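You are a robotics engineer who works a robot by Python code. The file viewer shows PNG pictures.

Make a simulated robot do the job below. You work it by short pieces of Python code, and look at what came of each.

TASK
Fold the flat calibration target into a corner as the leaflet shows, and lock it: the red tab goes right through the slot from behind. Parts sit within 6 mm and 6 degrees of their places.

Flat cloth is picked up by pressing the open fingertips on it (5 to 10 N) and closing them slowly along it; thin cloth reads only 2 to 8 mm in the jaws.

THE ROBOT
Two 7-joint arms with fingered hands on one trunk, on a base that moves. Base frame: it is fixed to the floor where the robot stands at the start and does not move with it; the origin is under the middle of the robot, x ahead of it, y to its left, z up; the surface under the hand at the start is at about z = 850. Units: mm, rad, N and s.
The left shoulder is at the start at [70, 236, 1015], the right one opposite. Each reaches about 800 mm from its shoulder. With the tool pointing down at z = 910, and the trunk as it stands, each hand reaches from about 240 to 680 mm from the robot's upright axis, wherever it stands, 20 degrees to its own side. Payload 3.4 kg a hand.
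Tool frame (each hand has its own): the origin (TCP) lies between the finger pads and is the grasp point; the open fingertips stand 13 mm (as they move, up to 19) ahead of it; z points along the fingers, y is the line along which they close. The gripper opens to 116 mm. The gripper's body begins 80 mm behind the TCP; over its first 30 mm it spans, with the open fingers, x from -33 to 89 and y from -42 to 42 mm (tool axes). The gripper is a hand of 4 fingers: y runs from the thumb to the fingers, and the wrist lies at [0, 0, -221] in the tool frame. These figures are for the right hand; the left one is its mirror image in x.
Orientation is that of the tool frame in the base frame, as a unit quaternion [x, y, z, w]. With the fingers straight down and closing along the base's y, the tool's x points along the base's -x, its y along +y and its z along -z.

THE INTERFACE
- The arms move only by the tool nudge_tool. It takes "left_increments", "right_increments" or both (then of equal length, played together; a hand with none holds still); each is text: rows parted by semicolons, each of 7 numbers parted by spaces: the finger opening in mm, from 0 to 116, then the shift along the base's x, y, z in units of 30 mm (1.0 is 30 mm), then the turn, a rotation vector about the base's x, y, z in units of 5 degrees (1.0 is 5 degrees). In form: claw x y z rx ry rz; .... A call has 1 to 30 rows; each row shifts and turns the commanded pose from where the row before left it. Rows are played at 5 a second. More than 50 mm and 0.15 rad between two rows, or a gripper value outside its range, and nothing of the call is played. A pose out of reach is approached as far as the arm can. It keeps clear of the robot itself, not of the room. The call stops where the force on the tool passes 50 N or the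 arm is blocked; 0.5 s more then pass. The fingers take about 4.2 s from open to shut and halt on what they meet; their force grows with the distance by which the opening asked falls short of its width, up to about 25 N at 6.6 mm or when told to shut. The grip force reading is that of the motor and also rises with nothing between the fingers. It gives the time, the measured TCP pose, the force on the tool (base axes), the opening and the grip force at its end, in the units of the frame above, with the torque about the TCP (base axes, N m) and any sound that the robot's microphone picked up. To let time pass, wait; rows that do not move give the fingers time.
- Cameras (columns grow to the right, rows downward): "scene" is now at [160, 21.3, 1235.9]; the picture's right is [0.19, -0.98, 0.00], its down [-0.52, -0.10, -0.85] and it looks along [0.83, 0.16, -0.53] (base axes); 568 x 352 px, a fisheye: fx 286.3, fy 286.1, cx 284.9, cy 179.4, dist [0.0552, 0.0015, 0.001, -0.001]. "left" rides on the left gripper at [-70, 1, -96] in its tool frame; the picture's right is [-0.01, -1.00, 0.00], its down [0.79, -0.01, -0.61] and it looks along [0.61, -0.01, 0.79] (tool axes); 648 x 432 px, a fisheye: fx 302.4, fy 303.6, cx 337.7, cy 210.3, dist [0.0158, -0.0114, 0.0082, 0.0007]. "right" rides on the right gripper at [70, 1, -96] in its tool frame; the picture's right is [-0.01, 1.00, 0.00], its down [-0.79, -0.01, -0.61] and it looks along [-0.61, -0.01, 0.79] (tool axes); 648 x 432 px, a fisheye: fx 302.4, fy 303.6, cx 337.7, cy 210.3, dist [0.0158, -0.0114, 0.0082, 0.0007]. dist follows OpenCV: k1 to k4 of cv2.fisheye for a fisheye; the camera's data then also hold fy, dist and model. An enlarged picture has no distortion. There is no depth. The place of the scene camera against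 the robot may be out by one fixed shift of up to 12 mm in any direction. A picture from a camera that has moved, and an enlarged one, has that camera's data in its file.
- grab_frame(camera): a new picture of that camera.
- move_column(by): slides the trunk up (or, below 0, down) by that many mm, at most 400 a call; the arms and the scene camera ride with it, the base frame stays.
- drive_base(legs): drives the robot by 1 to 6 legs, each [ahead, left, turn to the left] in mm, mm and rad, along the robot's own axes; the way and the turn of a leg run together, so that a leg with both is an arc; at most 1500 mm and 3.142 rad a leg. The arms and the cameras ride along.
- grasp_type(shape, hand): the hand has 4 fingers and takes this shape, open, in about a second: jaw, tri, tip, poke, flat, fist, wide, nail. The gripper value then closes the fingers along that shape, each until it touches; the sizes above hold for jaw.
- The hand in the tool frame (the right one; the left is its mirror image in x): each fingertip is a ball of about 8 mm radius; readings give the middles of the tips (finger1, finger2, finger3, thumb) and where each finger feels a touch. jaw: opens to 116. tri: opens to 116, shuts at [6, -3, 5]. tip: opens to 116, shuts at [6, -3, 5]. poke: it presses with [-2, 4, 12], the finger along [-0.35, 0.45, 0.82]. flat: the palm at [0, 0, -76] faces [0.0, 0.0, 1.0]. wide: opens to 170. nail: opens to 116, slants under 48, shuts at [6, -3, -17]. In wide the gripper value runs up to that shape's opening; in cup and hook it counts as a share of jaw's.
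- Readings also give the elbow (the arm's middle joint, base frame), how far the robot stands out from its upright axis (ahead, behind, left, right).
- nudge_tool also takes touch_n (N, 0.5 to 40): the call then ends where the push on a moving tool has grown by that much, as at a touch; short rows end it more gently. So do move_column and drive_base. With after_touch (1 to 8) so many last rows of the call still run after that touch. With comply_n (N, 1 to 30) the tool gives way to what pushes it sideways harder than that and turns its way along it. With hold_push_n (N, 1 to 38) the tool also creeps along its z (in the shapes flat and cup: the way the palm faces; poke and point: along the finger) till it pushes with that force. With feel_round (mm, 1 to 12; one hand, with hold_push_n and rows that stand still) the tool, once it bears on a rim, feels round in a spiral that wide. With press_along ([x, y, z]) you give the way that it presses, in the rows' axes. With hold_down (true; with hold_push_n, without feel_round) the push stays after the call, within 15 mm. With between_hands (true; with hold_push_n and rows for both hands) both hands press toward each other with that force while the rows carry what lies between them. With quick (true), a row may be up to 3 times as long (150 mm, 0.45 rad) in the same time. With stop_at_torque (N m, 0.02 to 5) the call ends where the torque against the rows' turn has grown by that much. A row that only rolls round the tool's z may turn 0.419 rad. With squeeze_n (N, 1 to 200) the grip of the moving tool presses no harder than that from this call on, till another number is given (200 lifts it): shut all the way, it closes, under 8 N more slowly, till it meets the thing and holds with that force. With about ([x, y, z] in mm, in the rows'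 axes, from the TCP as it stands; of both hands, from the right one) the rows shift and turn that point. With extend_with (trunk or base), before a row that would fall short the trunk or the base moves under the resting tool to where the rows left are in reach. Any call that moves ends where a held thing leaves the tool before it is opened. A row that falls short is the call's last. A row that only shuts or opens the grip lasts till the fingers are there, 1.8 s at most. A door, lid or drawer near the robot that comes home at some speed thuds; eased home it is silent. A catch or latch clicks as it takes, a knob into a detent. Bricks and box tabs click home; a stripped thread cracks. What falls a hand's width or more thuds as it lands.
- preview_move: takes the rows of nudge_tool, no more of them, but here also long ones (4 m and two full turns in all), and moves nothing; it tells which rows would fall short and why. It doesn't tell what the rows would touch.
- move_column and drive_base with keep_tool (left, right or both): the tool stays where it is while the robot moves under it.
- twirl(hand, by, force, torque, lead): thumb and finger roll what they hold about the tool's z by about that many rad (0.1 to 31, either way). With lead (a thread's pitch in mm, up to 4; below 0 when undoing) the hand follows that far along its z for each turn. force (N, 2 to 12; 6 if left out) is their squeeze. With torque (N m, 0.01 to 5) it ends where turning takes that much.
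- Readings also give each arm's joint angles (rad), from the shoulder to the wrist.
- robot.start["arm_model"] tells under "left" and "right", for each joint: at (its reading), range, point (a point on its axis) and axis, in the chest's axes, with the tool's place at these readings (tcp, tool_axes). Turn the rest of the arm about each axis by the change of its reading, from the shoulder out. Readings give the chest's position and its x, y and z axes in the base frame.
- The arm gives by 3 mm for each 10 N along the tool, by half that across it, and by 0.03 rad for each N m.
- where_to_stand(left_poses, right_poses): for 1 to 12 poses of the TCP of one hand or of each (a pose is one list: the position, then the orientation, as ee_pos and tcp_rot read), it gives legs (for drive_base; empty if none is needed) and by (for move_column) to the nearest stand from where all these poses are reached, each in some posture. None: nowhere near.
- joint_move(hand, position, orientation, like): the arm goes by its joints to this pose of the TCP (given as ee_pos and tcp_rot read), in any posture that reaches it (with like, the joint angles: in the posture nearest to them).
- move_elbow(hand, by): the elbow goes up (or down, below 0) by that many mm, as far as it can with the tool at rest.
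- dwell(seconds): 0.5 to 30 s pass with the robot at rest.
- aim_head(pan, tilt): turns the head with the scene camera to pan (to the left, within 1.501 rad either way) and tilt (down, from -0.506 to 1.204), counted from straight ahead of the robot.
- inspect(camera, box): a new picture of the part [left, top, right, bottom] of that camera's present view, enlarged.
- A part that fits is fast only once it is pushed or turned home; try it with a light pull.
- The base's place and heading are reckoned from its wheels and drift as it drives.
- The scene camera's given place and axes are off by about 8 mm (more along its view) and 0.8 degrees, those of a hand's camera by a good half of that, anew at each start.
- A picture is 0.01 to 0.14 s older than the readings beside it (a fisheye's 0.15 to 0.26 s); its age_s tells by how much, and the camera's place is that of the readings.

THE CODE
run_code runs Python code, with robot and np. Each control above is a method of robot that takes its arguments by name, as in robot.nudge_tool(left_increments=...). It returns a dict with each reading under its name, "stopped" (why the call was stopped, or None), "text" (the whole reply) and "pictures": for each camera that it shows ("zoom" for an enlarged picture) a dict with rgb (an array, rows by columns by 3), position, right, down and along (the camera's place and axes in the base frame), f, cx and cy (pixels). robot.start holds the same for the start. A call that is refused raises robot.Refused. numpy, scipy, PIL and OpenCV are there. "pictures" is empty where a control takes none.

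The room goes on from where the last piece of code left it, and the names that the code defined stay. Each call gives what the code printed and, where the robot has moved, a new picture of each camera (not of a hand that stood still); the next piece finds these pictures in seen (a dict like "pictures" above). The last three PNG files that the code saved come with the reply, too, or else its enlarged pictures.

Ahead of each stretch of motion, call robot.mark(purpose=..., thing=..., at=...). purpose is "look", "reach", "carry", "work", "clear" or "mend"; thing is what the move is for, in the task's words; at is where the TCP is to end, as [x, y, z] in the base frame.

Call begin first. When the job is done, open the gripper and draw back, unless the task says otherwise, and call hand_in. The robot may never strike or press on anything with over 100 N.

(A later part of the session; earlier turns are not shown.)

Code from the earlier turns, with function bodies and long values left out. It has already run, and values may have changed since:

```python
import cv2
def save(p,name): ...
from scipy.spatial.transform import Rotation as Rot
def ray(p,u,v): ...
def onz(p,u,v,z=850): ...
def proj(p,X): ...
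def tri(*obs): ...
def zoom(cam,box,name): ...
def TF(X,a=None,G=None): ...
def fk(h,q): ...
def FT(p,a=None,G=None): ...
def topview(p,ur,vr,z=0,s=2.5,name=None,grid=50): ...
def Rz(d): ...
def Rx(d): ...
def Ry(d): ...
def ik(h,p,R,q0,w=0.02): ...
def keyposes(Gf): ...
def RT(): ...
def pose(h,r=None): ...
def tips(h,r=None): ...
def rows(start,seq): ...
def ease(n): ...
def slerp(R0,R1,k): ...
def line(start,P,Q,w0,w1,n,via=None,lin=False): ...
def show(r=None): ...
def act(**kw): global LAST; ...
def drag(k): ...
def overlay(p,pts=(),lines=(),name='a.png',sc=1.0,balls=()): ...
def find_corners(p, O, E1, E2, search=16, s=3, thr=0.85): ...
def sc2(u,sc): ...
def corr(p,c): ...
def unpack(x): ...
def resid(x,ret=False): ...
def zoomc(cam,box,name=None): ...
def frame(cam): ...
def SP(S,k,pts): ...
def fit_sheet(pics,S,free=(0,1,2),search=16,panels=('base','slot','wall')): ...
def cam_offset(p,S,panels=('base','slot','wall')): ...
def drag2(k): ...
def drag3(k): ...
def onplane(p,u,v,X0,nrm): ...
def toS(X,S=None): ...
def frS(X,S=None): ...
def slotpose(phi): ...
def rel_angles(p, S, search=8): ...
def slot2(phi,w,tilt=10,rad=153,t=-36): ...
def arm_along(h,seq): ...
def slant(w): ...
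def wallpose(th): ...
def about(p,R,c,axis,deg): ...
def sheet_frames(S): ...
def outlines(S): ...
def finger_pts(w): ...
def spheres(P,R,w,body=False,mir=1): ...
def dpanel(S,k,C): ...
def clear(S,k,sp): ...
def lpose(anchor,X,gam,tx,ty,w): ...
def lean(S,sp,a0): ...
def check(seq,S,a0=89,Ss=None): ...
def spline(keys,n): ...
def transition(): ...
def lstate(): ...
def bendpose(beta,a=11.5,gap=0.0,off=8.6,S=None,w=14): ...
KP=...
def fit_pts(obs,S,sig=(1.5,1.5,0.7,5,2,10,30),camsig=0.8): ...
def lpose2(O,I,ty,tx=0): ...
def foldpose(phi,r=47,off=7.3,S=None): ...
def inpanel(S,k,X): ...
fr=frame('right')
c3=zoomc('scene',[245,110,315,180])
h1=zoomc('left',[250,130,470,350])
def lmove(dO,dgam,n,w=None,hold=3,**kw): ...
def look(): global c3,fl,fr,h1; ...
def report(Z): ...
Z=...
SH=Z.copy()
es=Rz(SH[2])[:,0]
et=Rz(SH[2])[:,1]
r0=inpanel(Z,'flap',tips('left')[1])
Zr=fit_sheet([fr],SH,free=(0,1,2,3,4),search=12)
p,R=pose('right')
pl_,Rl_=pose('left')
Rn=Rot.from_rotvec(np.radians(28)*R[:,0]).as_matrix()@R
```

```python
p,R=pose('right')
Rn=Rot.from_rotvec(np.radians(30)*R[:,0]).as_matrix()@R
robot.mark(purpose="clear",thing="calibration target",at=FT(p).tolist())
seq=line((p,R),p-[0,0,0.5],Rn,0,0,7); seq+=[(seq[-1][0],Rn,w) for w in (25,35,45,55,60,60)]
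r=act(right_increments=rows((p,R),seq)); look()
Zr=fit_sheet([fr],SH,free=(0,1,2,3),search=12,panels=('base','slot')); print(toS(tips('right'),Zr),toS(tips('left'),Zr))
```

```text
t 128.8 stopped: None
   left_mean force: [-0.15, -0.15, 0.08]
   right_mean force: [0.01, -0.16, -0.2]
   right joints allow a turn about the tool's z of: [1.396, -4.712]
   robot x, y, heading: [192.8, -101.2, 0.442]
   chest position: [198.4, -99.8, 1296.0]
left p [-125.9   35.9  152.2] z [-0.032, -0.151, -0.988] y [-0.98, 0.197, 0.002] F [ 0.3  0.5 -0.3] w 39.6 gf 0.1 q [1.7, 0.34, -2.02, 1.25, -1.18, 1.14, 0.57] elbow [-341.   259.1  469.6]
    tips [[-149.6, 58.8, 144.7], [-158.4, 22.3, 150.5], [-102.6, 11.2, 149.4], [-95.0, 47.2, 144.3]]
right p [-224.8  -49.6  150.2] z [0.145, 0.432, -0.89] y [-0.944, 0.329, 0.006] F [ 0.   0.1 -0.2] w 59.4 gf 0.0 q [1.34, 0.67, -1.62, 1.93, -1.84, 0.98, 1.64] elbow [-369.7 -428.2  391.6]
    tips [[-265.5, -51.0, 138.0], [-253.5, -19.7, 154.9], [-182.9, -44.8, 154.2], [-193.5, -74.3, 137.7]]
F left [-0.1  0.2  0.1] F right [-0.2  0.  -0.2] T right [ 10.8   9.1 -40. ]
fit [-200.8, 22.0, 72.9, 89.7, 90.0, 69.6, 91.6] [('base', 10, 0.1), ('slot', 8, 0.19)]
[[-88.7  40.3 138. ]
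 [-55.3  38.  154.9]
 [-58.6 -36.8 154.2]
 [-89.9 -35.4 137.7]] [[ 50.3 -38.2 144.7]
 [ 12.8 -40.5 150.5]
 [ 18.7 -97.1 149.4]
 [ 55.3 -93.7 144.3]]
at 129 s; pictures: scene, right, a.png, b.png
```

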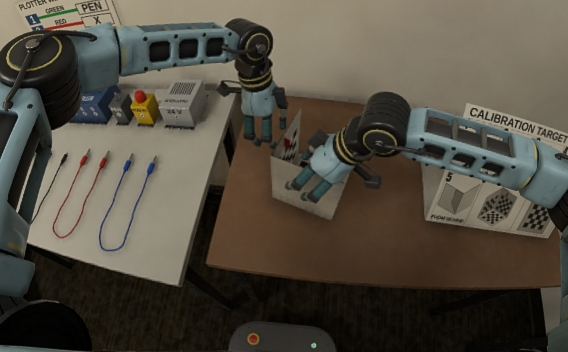

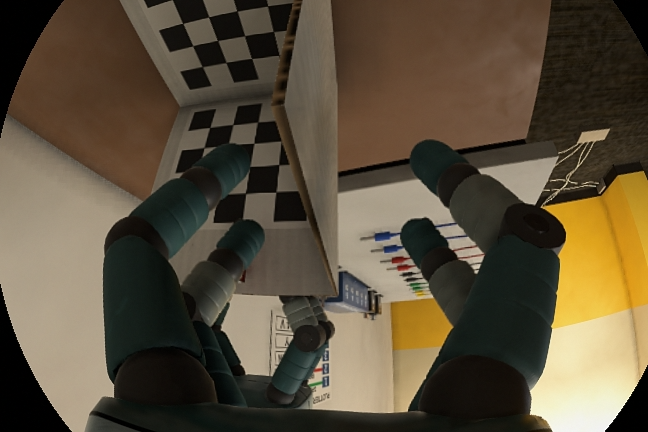

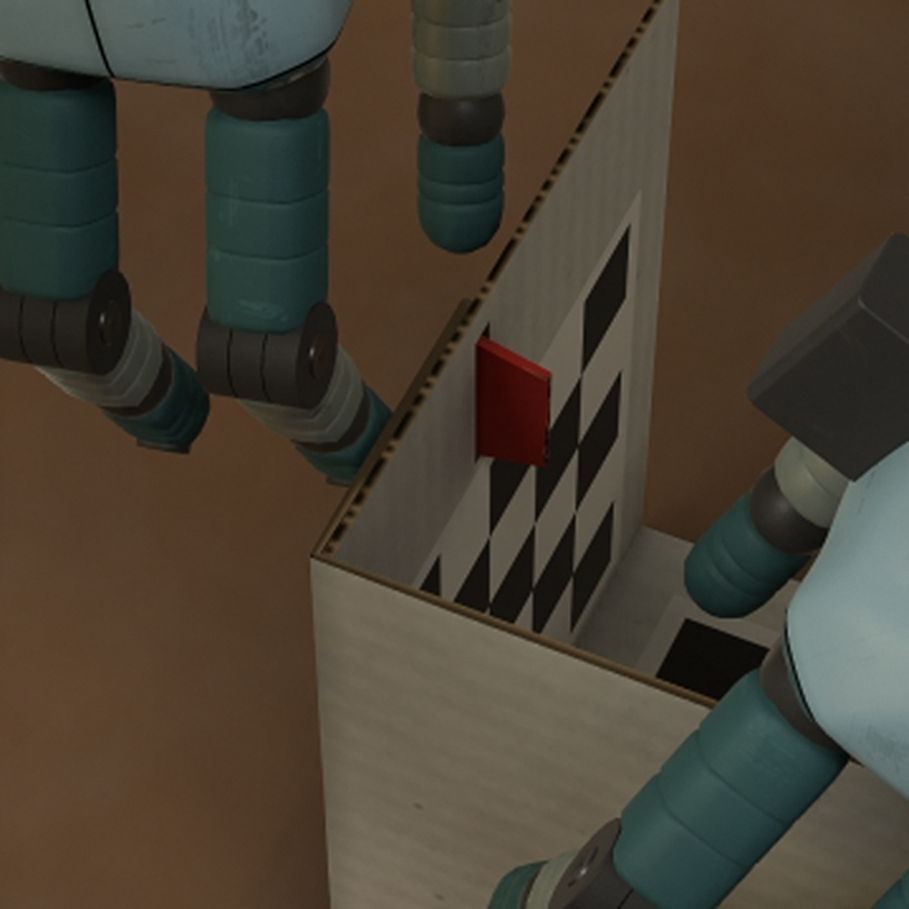

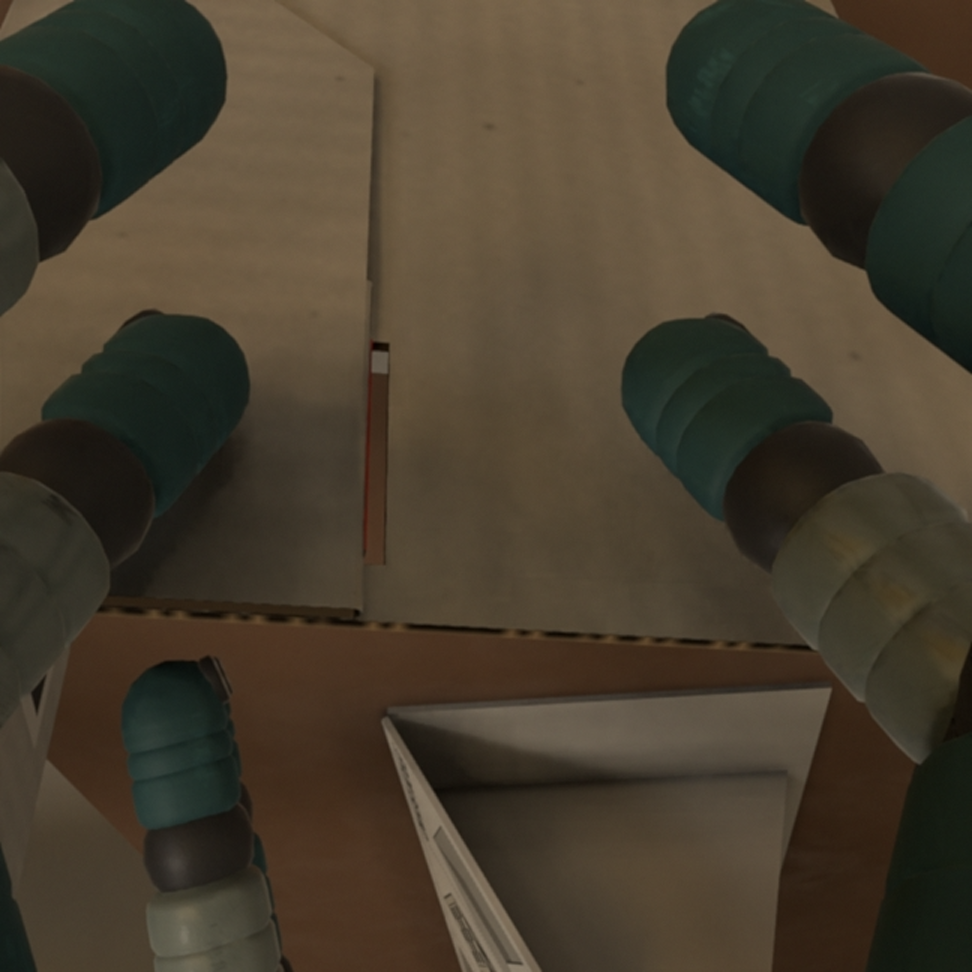

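```python
SH=Zr.copy(); SH[5]=90; es=Rz(SH[2])[:,0]
p,R=pose('right'); pl_,Rl_=pose('left')
sR=line((p,R),[-290,-135,290],R,60,116,12,via=p+[0,-20,110])
sL=line((pl_,Rl_),[-200,185,290],Rl_,40,116,12,via=pl_+75*es+[0,0,70])
pv=robot.preview_move(right_increments=rows((p,R),sR),left_increments=rows((pl_,Rl_),sL))['text']; print(pv)
assert 'every row is in reach' in pv
robot.mark(purpose="clear",thing="calibration target",at=FT(sR[-1][0]).tolist())
r=act(right_increments=rows((p,R),sR),left_increments=rows((pl_,Rl_),sL))
fl=frame('left'); fr=frame('right')
def zoom_on(cam,pts,m=12):
    u=proj(frame(cam),FT(np.array(pts))); c=(u.max(0)+u.min(0))/2; h=(u.max(0)-u.min(0)).max()/2+m
    W,H=(568,352) if cam=='scene' else (648,432)
    return zoomc(cam,[max(0,c[0]-h),max(0,c[1]-h),min(W,c[0]+h),min(H,c[1]+h)])
allp=np.vstack(outlines(SH))
f1=zoom_on('scene',allp); 
top=[SP(SH,*KP[k]) for k in ('ct','ft','tt','tb','rb')]
f2=zoom_on('right',top,25); f3=zoom_on('scene',top,14)
overlay(f1,name='a.png',sc=1.4); overlay(f2,name='b.png',sc=1.4); overlay(f3,name='c.png',sc=1.4)
```

```text
every row is in reach
left fingertips at the last pose, as now bent (base frame): [[494.0, 317.0, 1132.0], [501.0, 280.0, 1138.0], [557.0, 293.0, 1139.0], [549.0, 329.0, 1133.0]]
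right fingertips at the last pose, as now bent (base frame): [[542.0, -42.0, 1128.0], [539.0, -8.0, 1146.0], [614.0, -1.0, 1145.0], [617.0, -34.0, 1128.0]]
t 131.7 stopped: None
   left joints allow a turn about the tool's z of: [3.491, -2.618]
   right joints allow a turn about the tool's z of: [1.396, -4.538]
   robot x, y, heading: [192.8, -101.2, 0.442]
   chest position: [196.8, -99.8, 1294.5]
left p [-201.7  184.9  290.6] z [-0.031, -0.15, -0.988] y [-0.98, 0.199, 0.0] F [-0.2 -0.   0.6] w 115.9 gf 0.0 q [2.08, 0.93, -2.01, 1.75, -1.15, 1.42, 0.5] elbow [-443.4  394.6  524.2]
    tips [[-262.6, 215.9, 282.6], [-270.9, 178.5, 288.7], [-141.3, 152.7, 288.3], [-134.1, 188.4, 282.8]]
right p [-290.5 -135.1  291.7] z [0.147, 0.433, -0.89] y [-0.944, 0.329, 0.004] F [-0.3 -0.5 -0.1] w 115.3 gf 0.1 q [1.54, 1.09, -1.37, 2.34, -1.48, 1.23, 1.61] elbow [-439.8 -512.3  445.9]
    tips [[-357.2, -127.7, 279.8], [-346.5, -95.9, 296.9], [-222.1, -138.0, 295.5], [-232.3, -169.6, 279.0]]
at 132 s; pictures: scene, right, left, a.png, b.png, c.png
```

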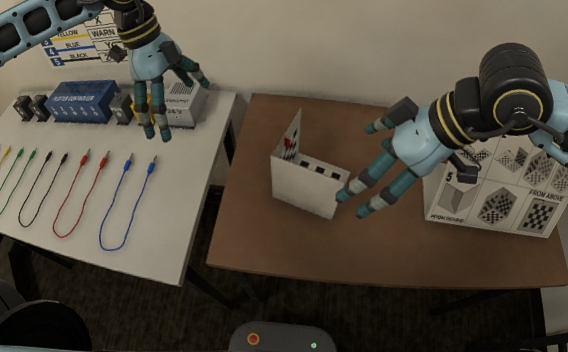

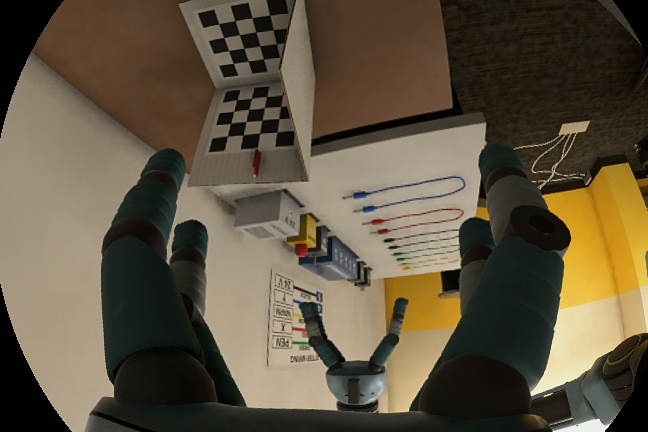

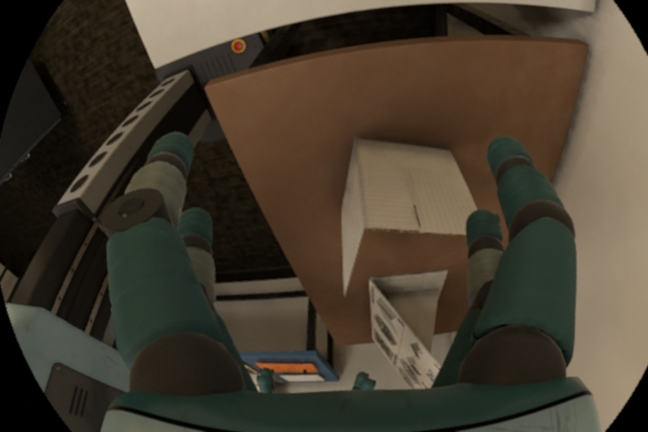

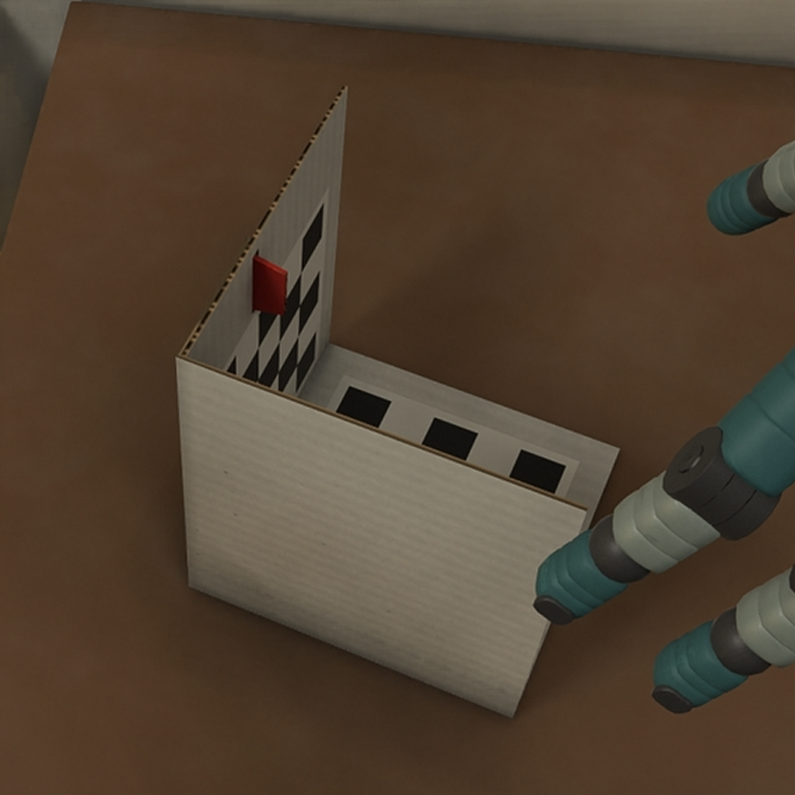

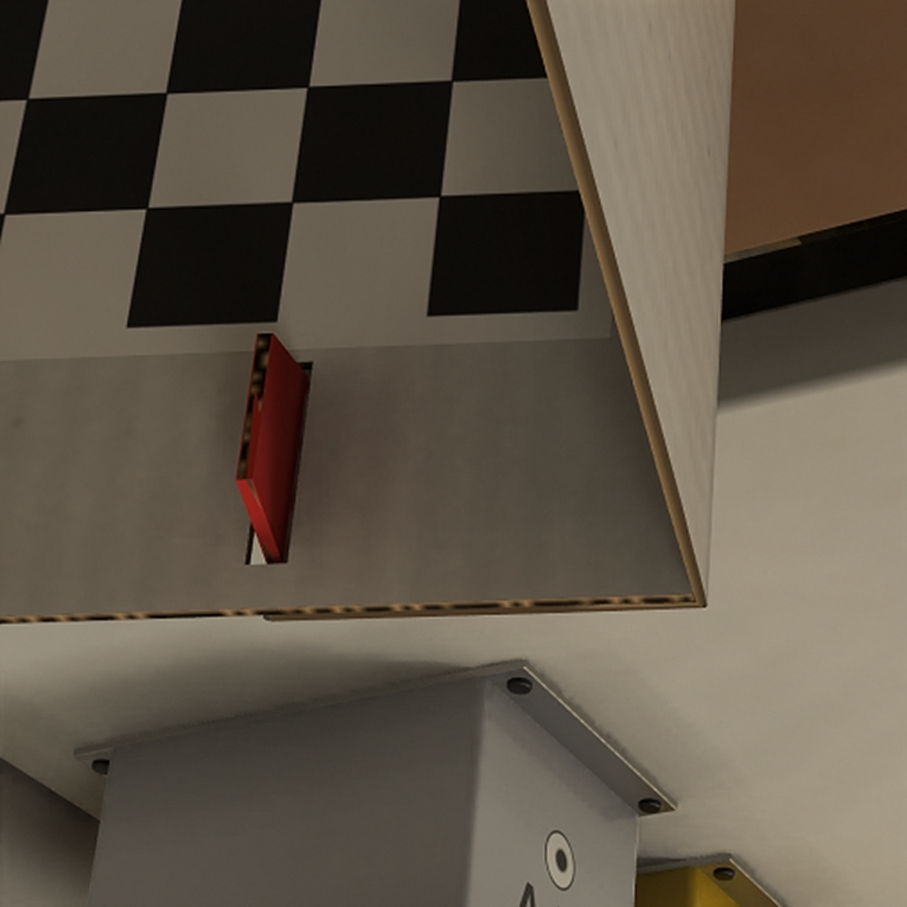

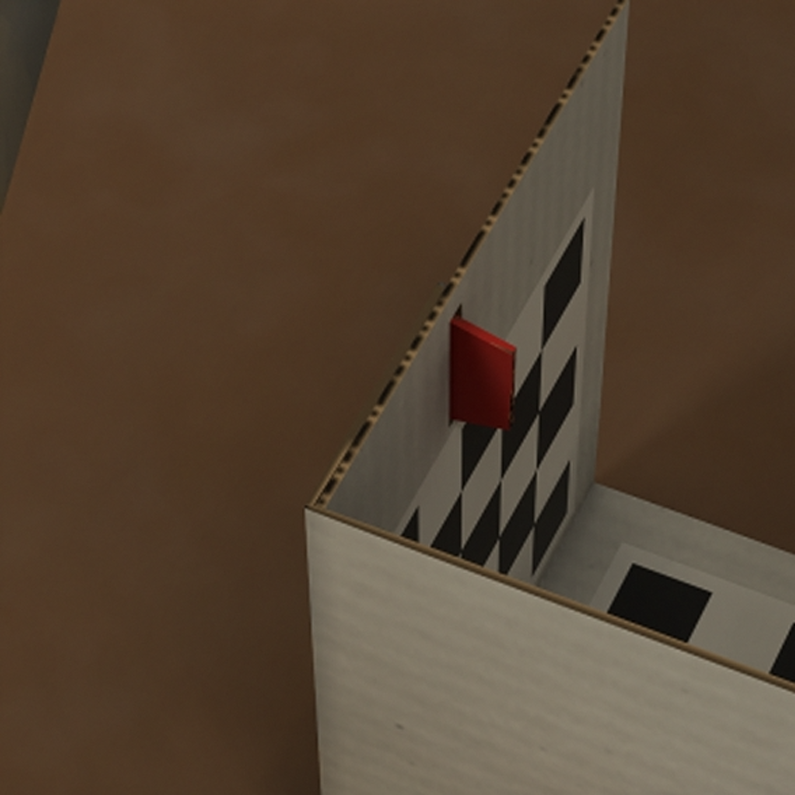

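```python
Z=fit_pts([(f2,1.4,dict(tt=(244,479),tb=(265,334),ct=(704,604),ft=(266,618),sn=(696,599))),(f1,1.4,dict(ct=(178,356),wt=(586,509),wb=(515,716),cb=(189,585),sf=(346,87),sb=(329,344))),(f3,1.4,dict(tt=(513,350),tb=(510,427),ct=(307,507)))],SH,sig=(5,5,5,10,10,20,20))
for k in ('ct','ft','rt','tt','tb'): print(k,inpanel(Z,'slot',SP(Z,*KP[k])))
print('direct tab tip',inpanel(Z,'slot',TF(tri((f2,*sc2((244,479),1.4)),(f3,*sc2((513,350),1.4)))[0])), 'slot top',inpanel(Z,'slot',TF(tri((f2,*sc2((266,563),1.4)),(f3,*sc2((457,313),1.4)))[0])))
LAST=robot.dwell(seconds=3)
f4=zoom_on('right',top,25)
g0_=cv2.cvtColor(f2['rgb'].astype('uint8'),cv2.COLOR_RGB2GRAY).astype('float32'); g1_=cv2.cvtColor(f4['rgb'].astype('uint8'),cv2.COLOR_RGB2GRAY).astype('float32')
print('image shift',cv2.phaseCorrelate(g0_,g1_))
overlay(f4,name='a.png',sc=1.4); f5=zoom_on('left',allp); overlay(f5,name='b.png',sc=1.2)
```

```text
[-199.7, 21.1, 72.8, 89.9, 90.2, 89.9, 91.9] [-0.2, 0.1, -0.0, 1.0, -0.7, -0.3, 0.7, -0.4, 0.5] [('tt', [-0.2, 0.5]), ('tb', [-0.1, -0.5]), ('ct', [-0.3, 0.1]), ('ft', [-0.1, -0.0]), ('sn', [-0.0, -0.2]), ('ct', [-0.1, 0.3]), ('wt', [0.4, 0.3]), ('wb', [-1.1, 0.6]), ('cb', [0.8, 0.5]), ('sf', [0.2, -1.1]), ('sb', [-0.7, -0.9]), ('tt', [-0.1, -0.0]), ('tb', [-0.1, 0.2]), ('ct', [0.0, 0.1])]
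ct [170.    0.5  -1.8]
ft [169.8 -60.   -2. ]
rt [161.8 -60.   -2. ]
tt [158.3 -59.4  14. ]
tb [133.3 -59.4  14. ]
direct tab tip [158.6 -59.4  14.5] slot top [164.  -59.5   2.2]
image shift ((-3.4939793548718967, 0.6473680567342512), 0.887526046174126)
at 135 s; pictures: scene, a.png, b.png
```

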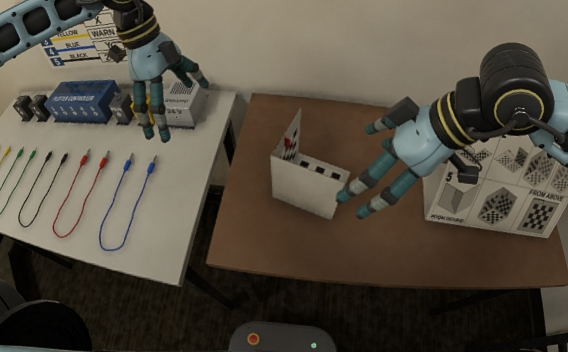

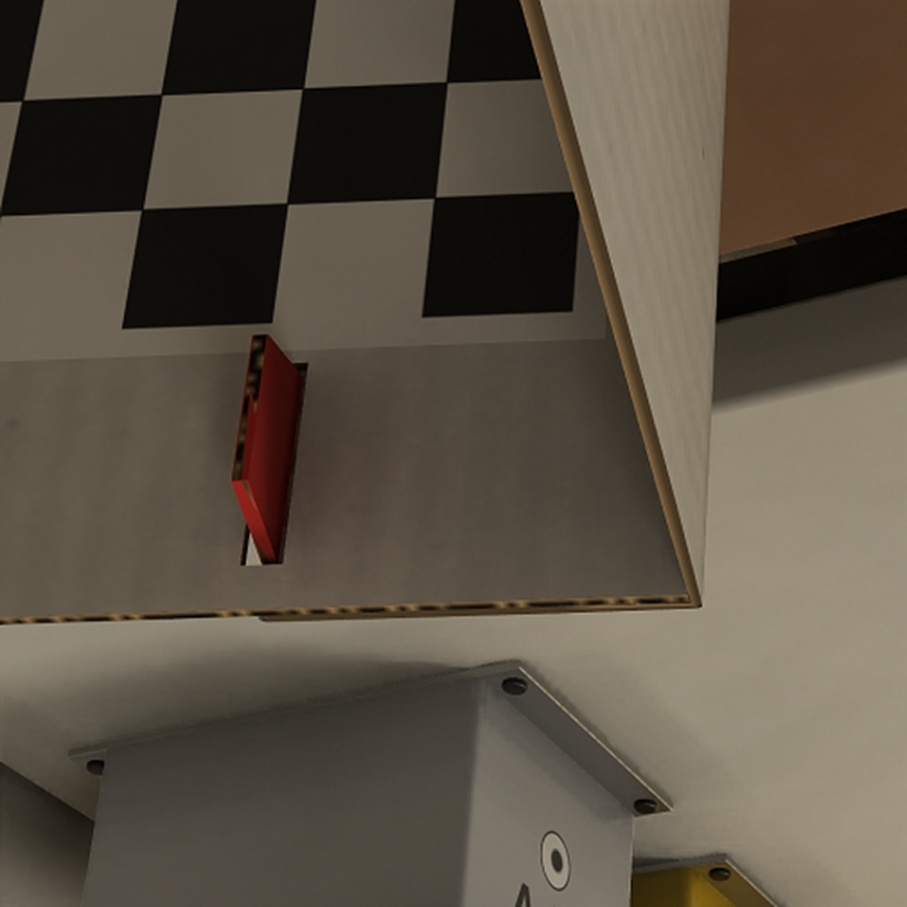

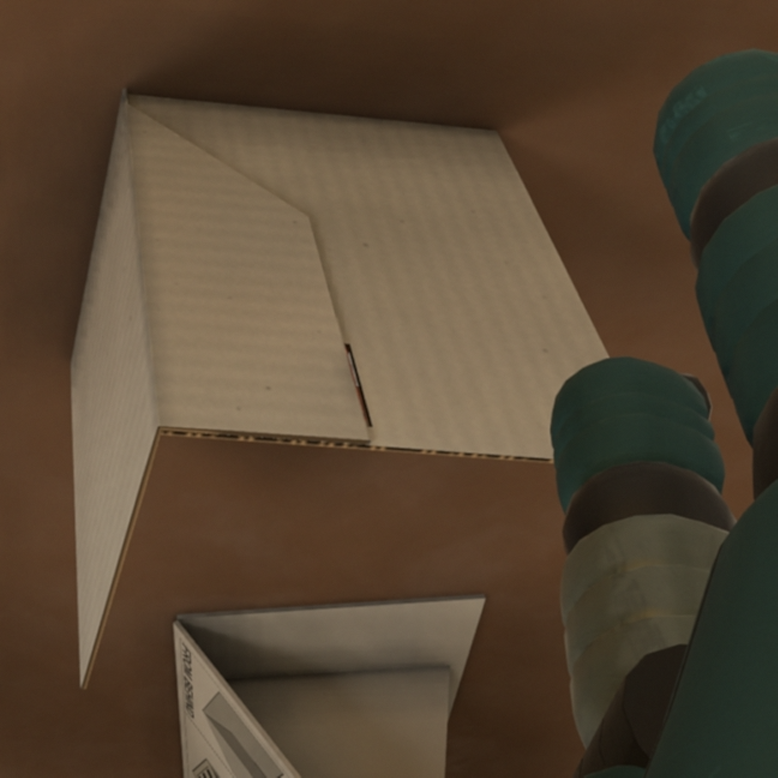

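Request:
hand_in()

```text
Handed in.
```

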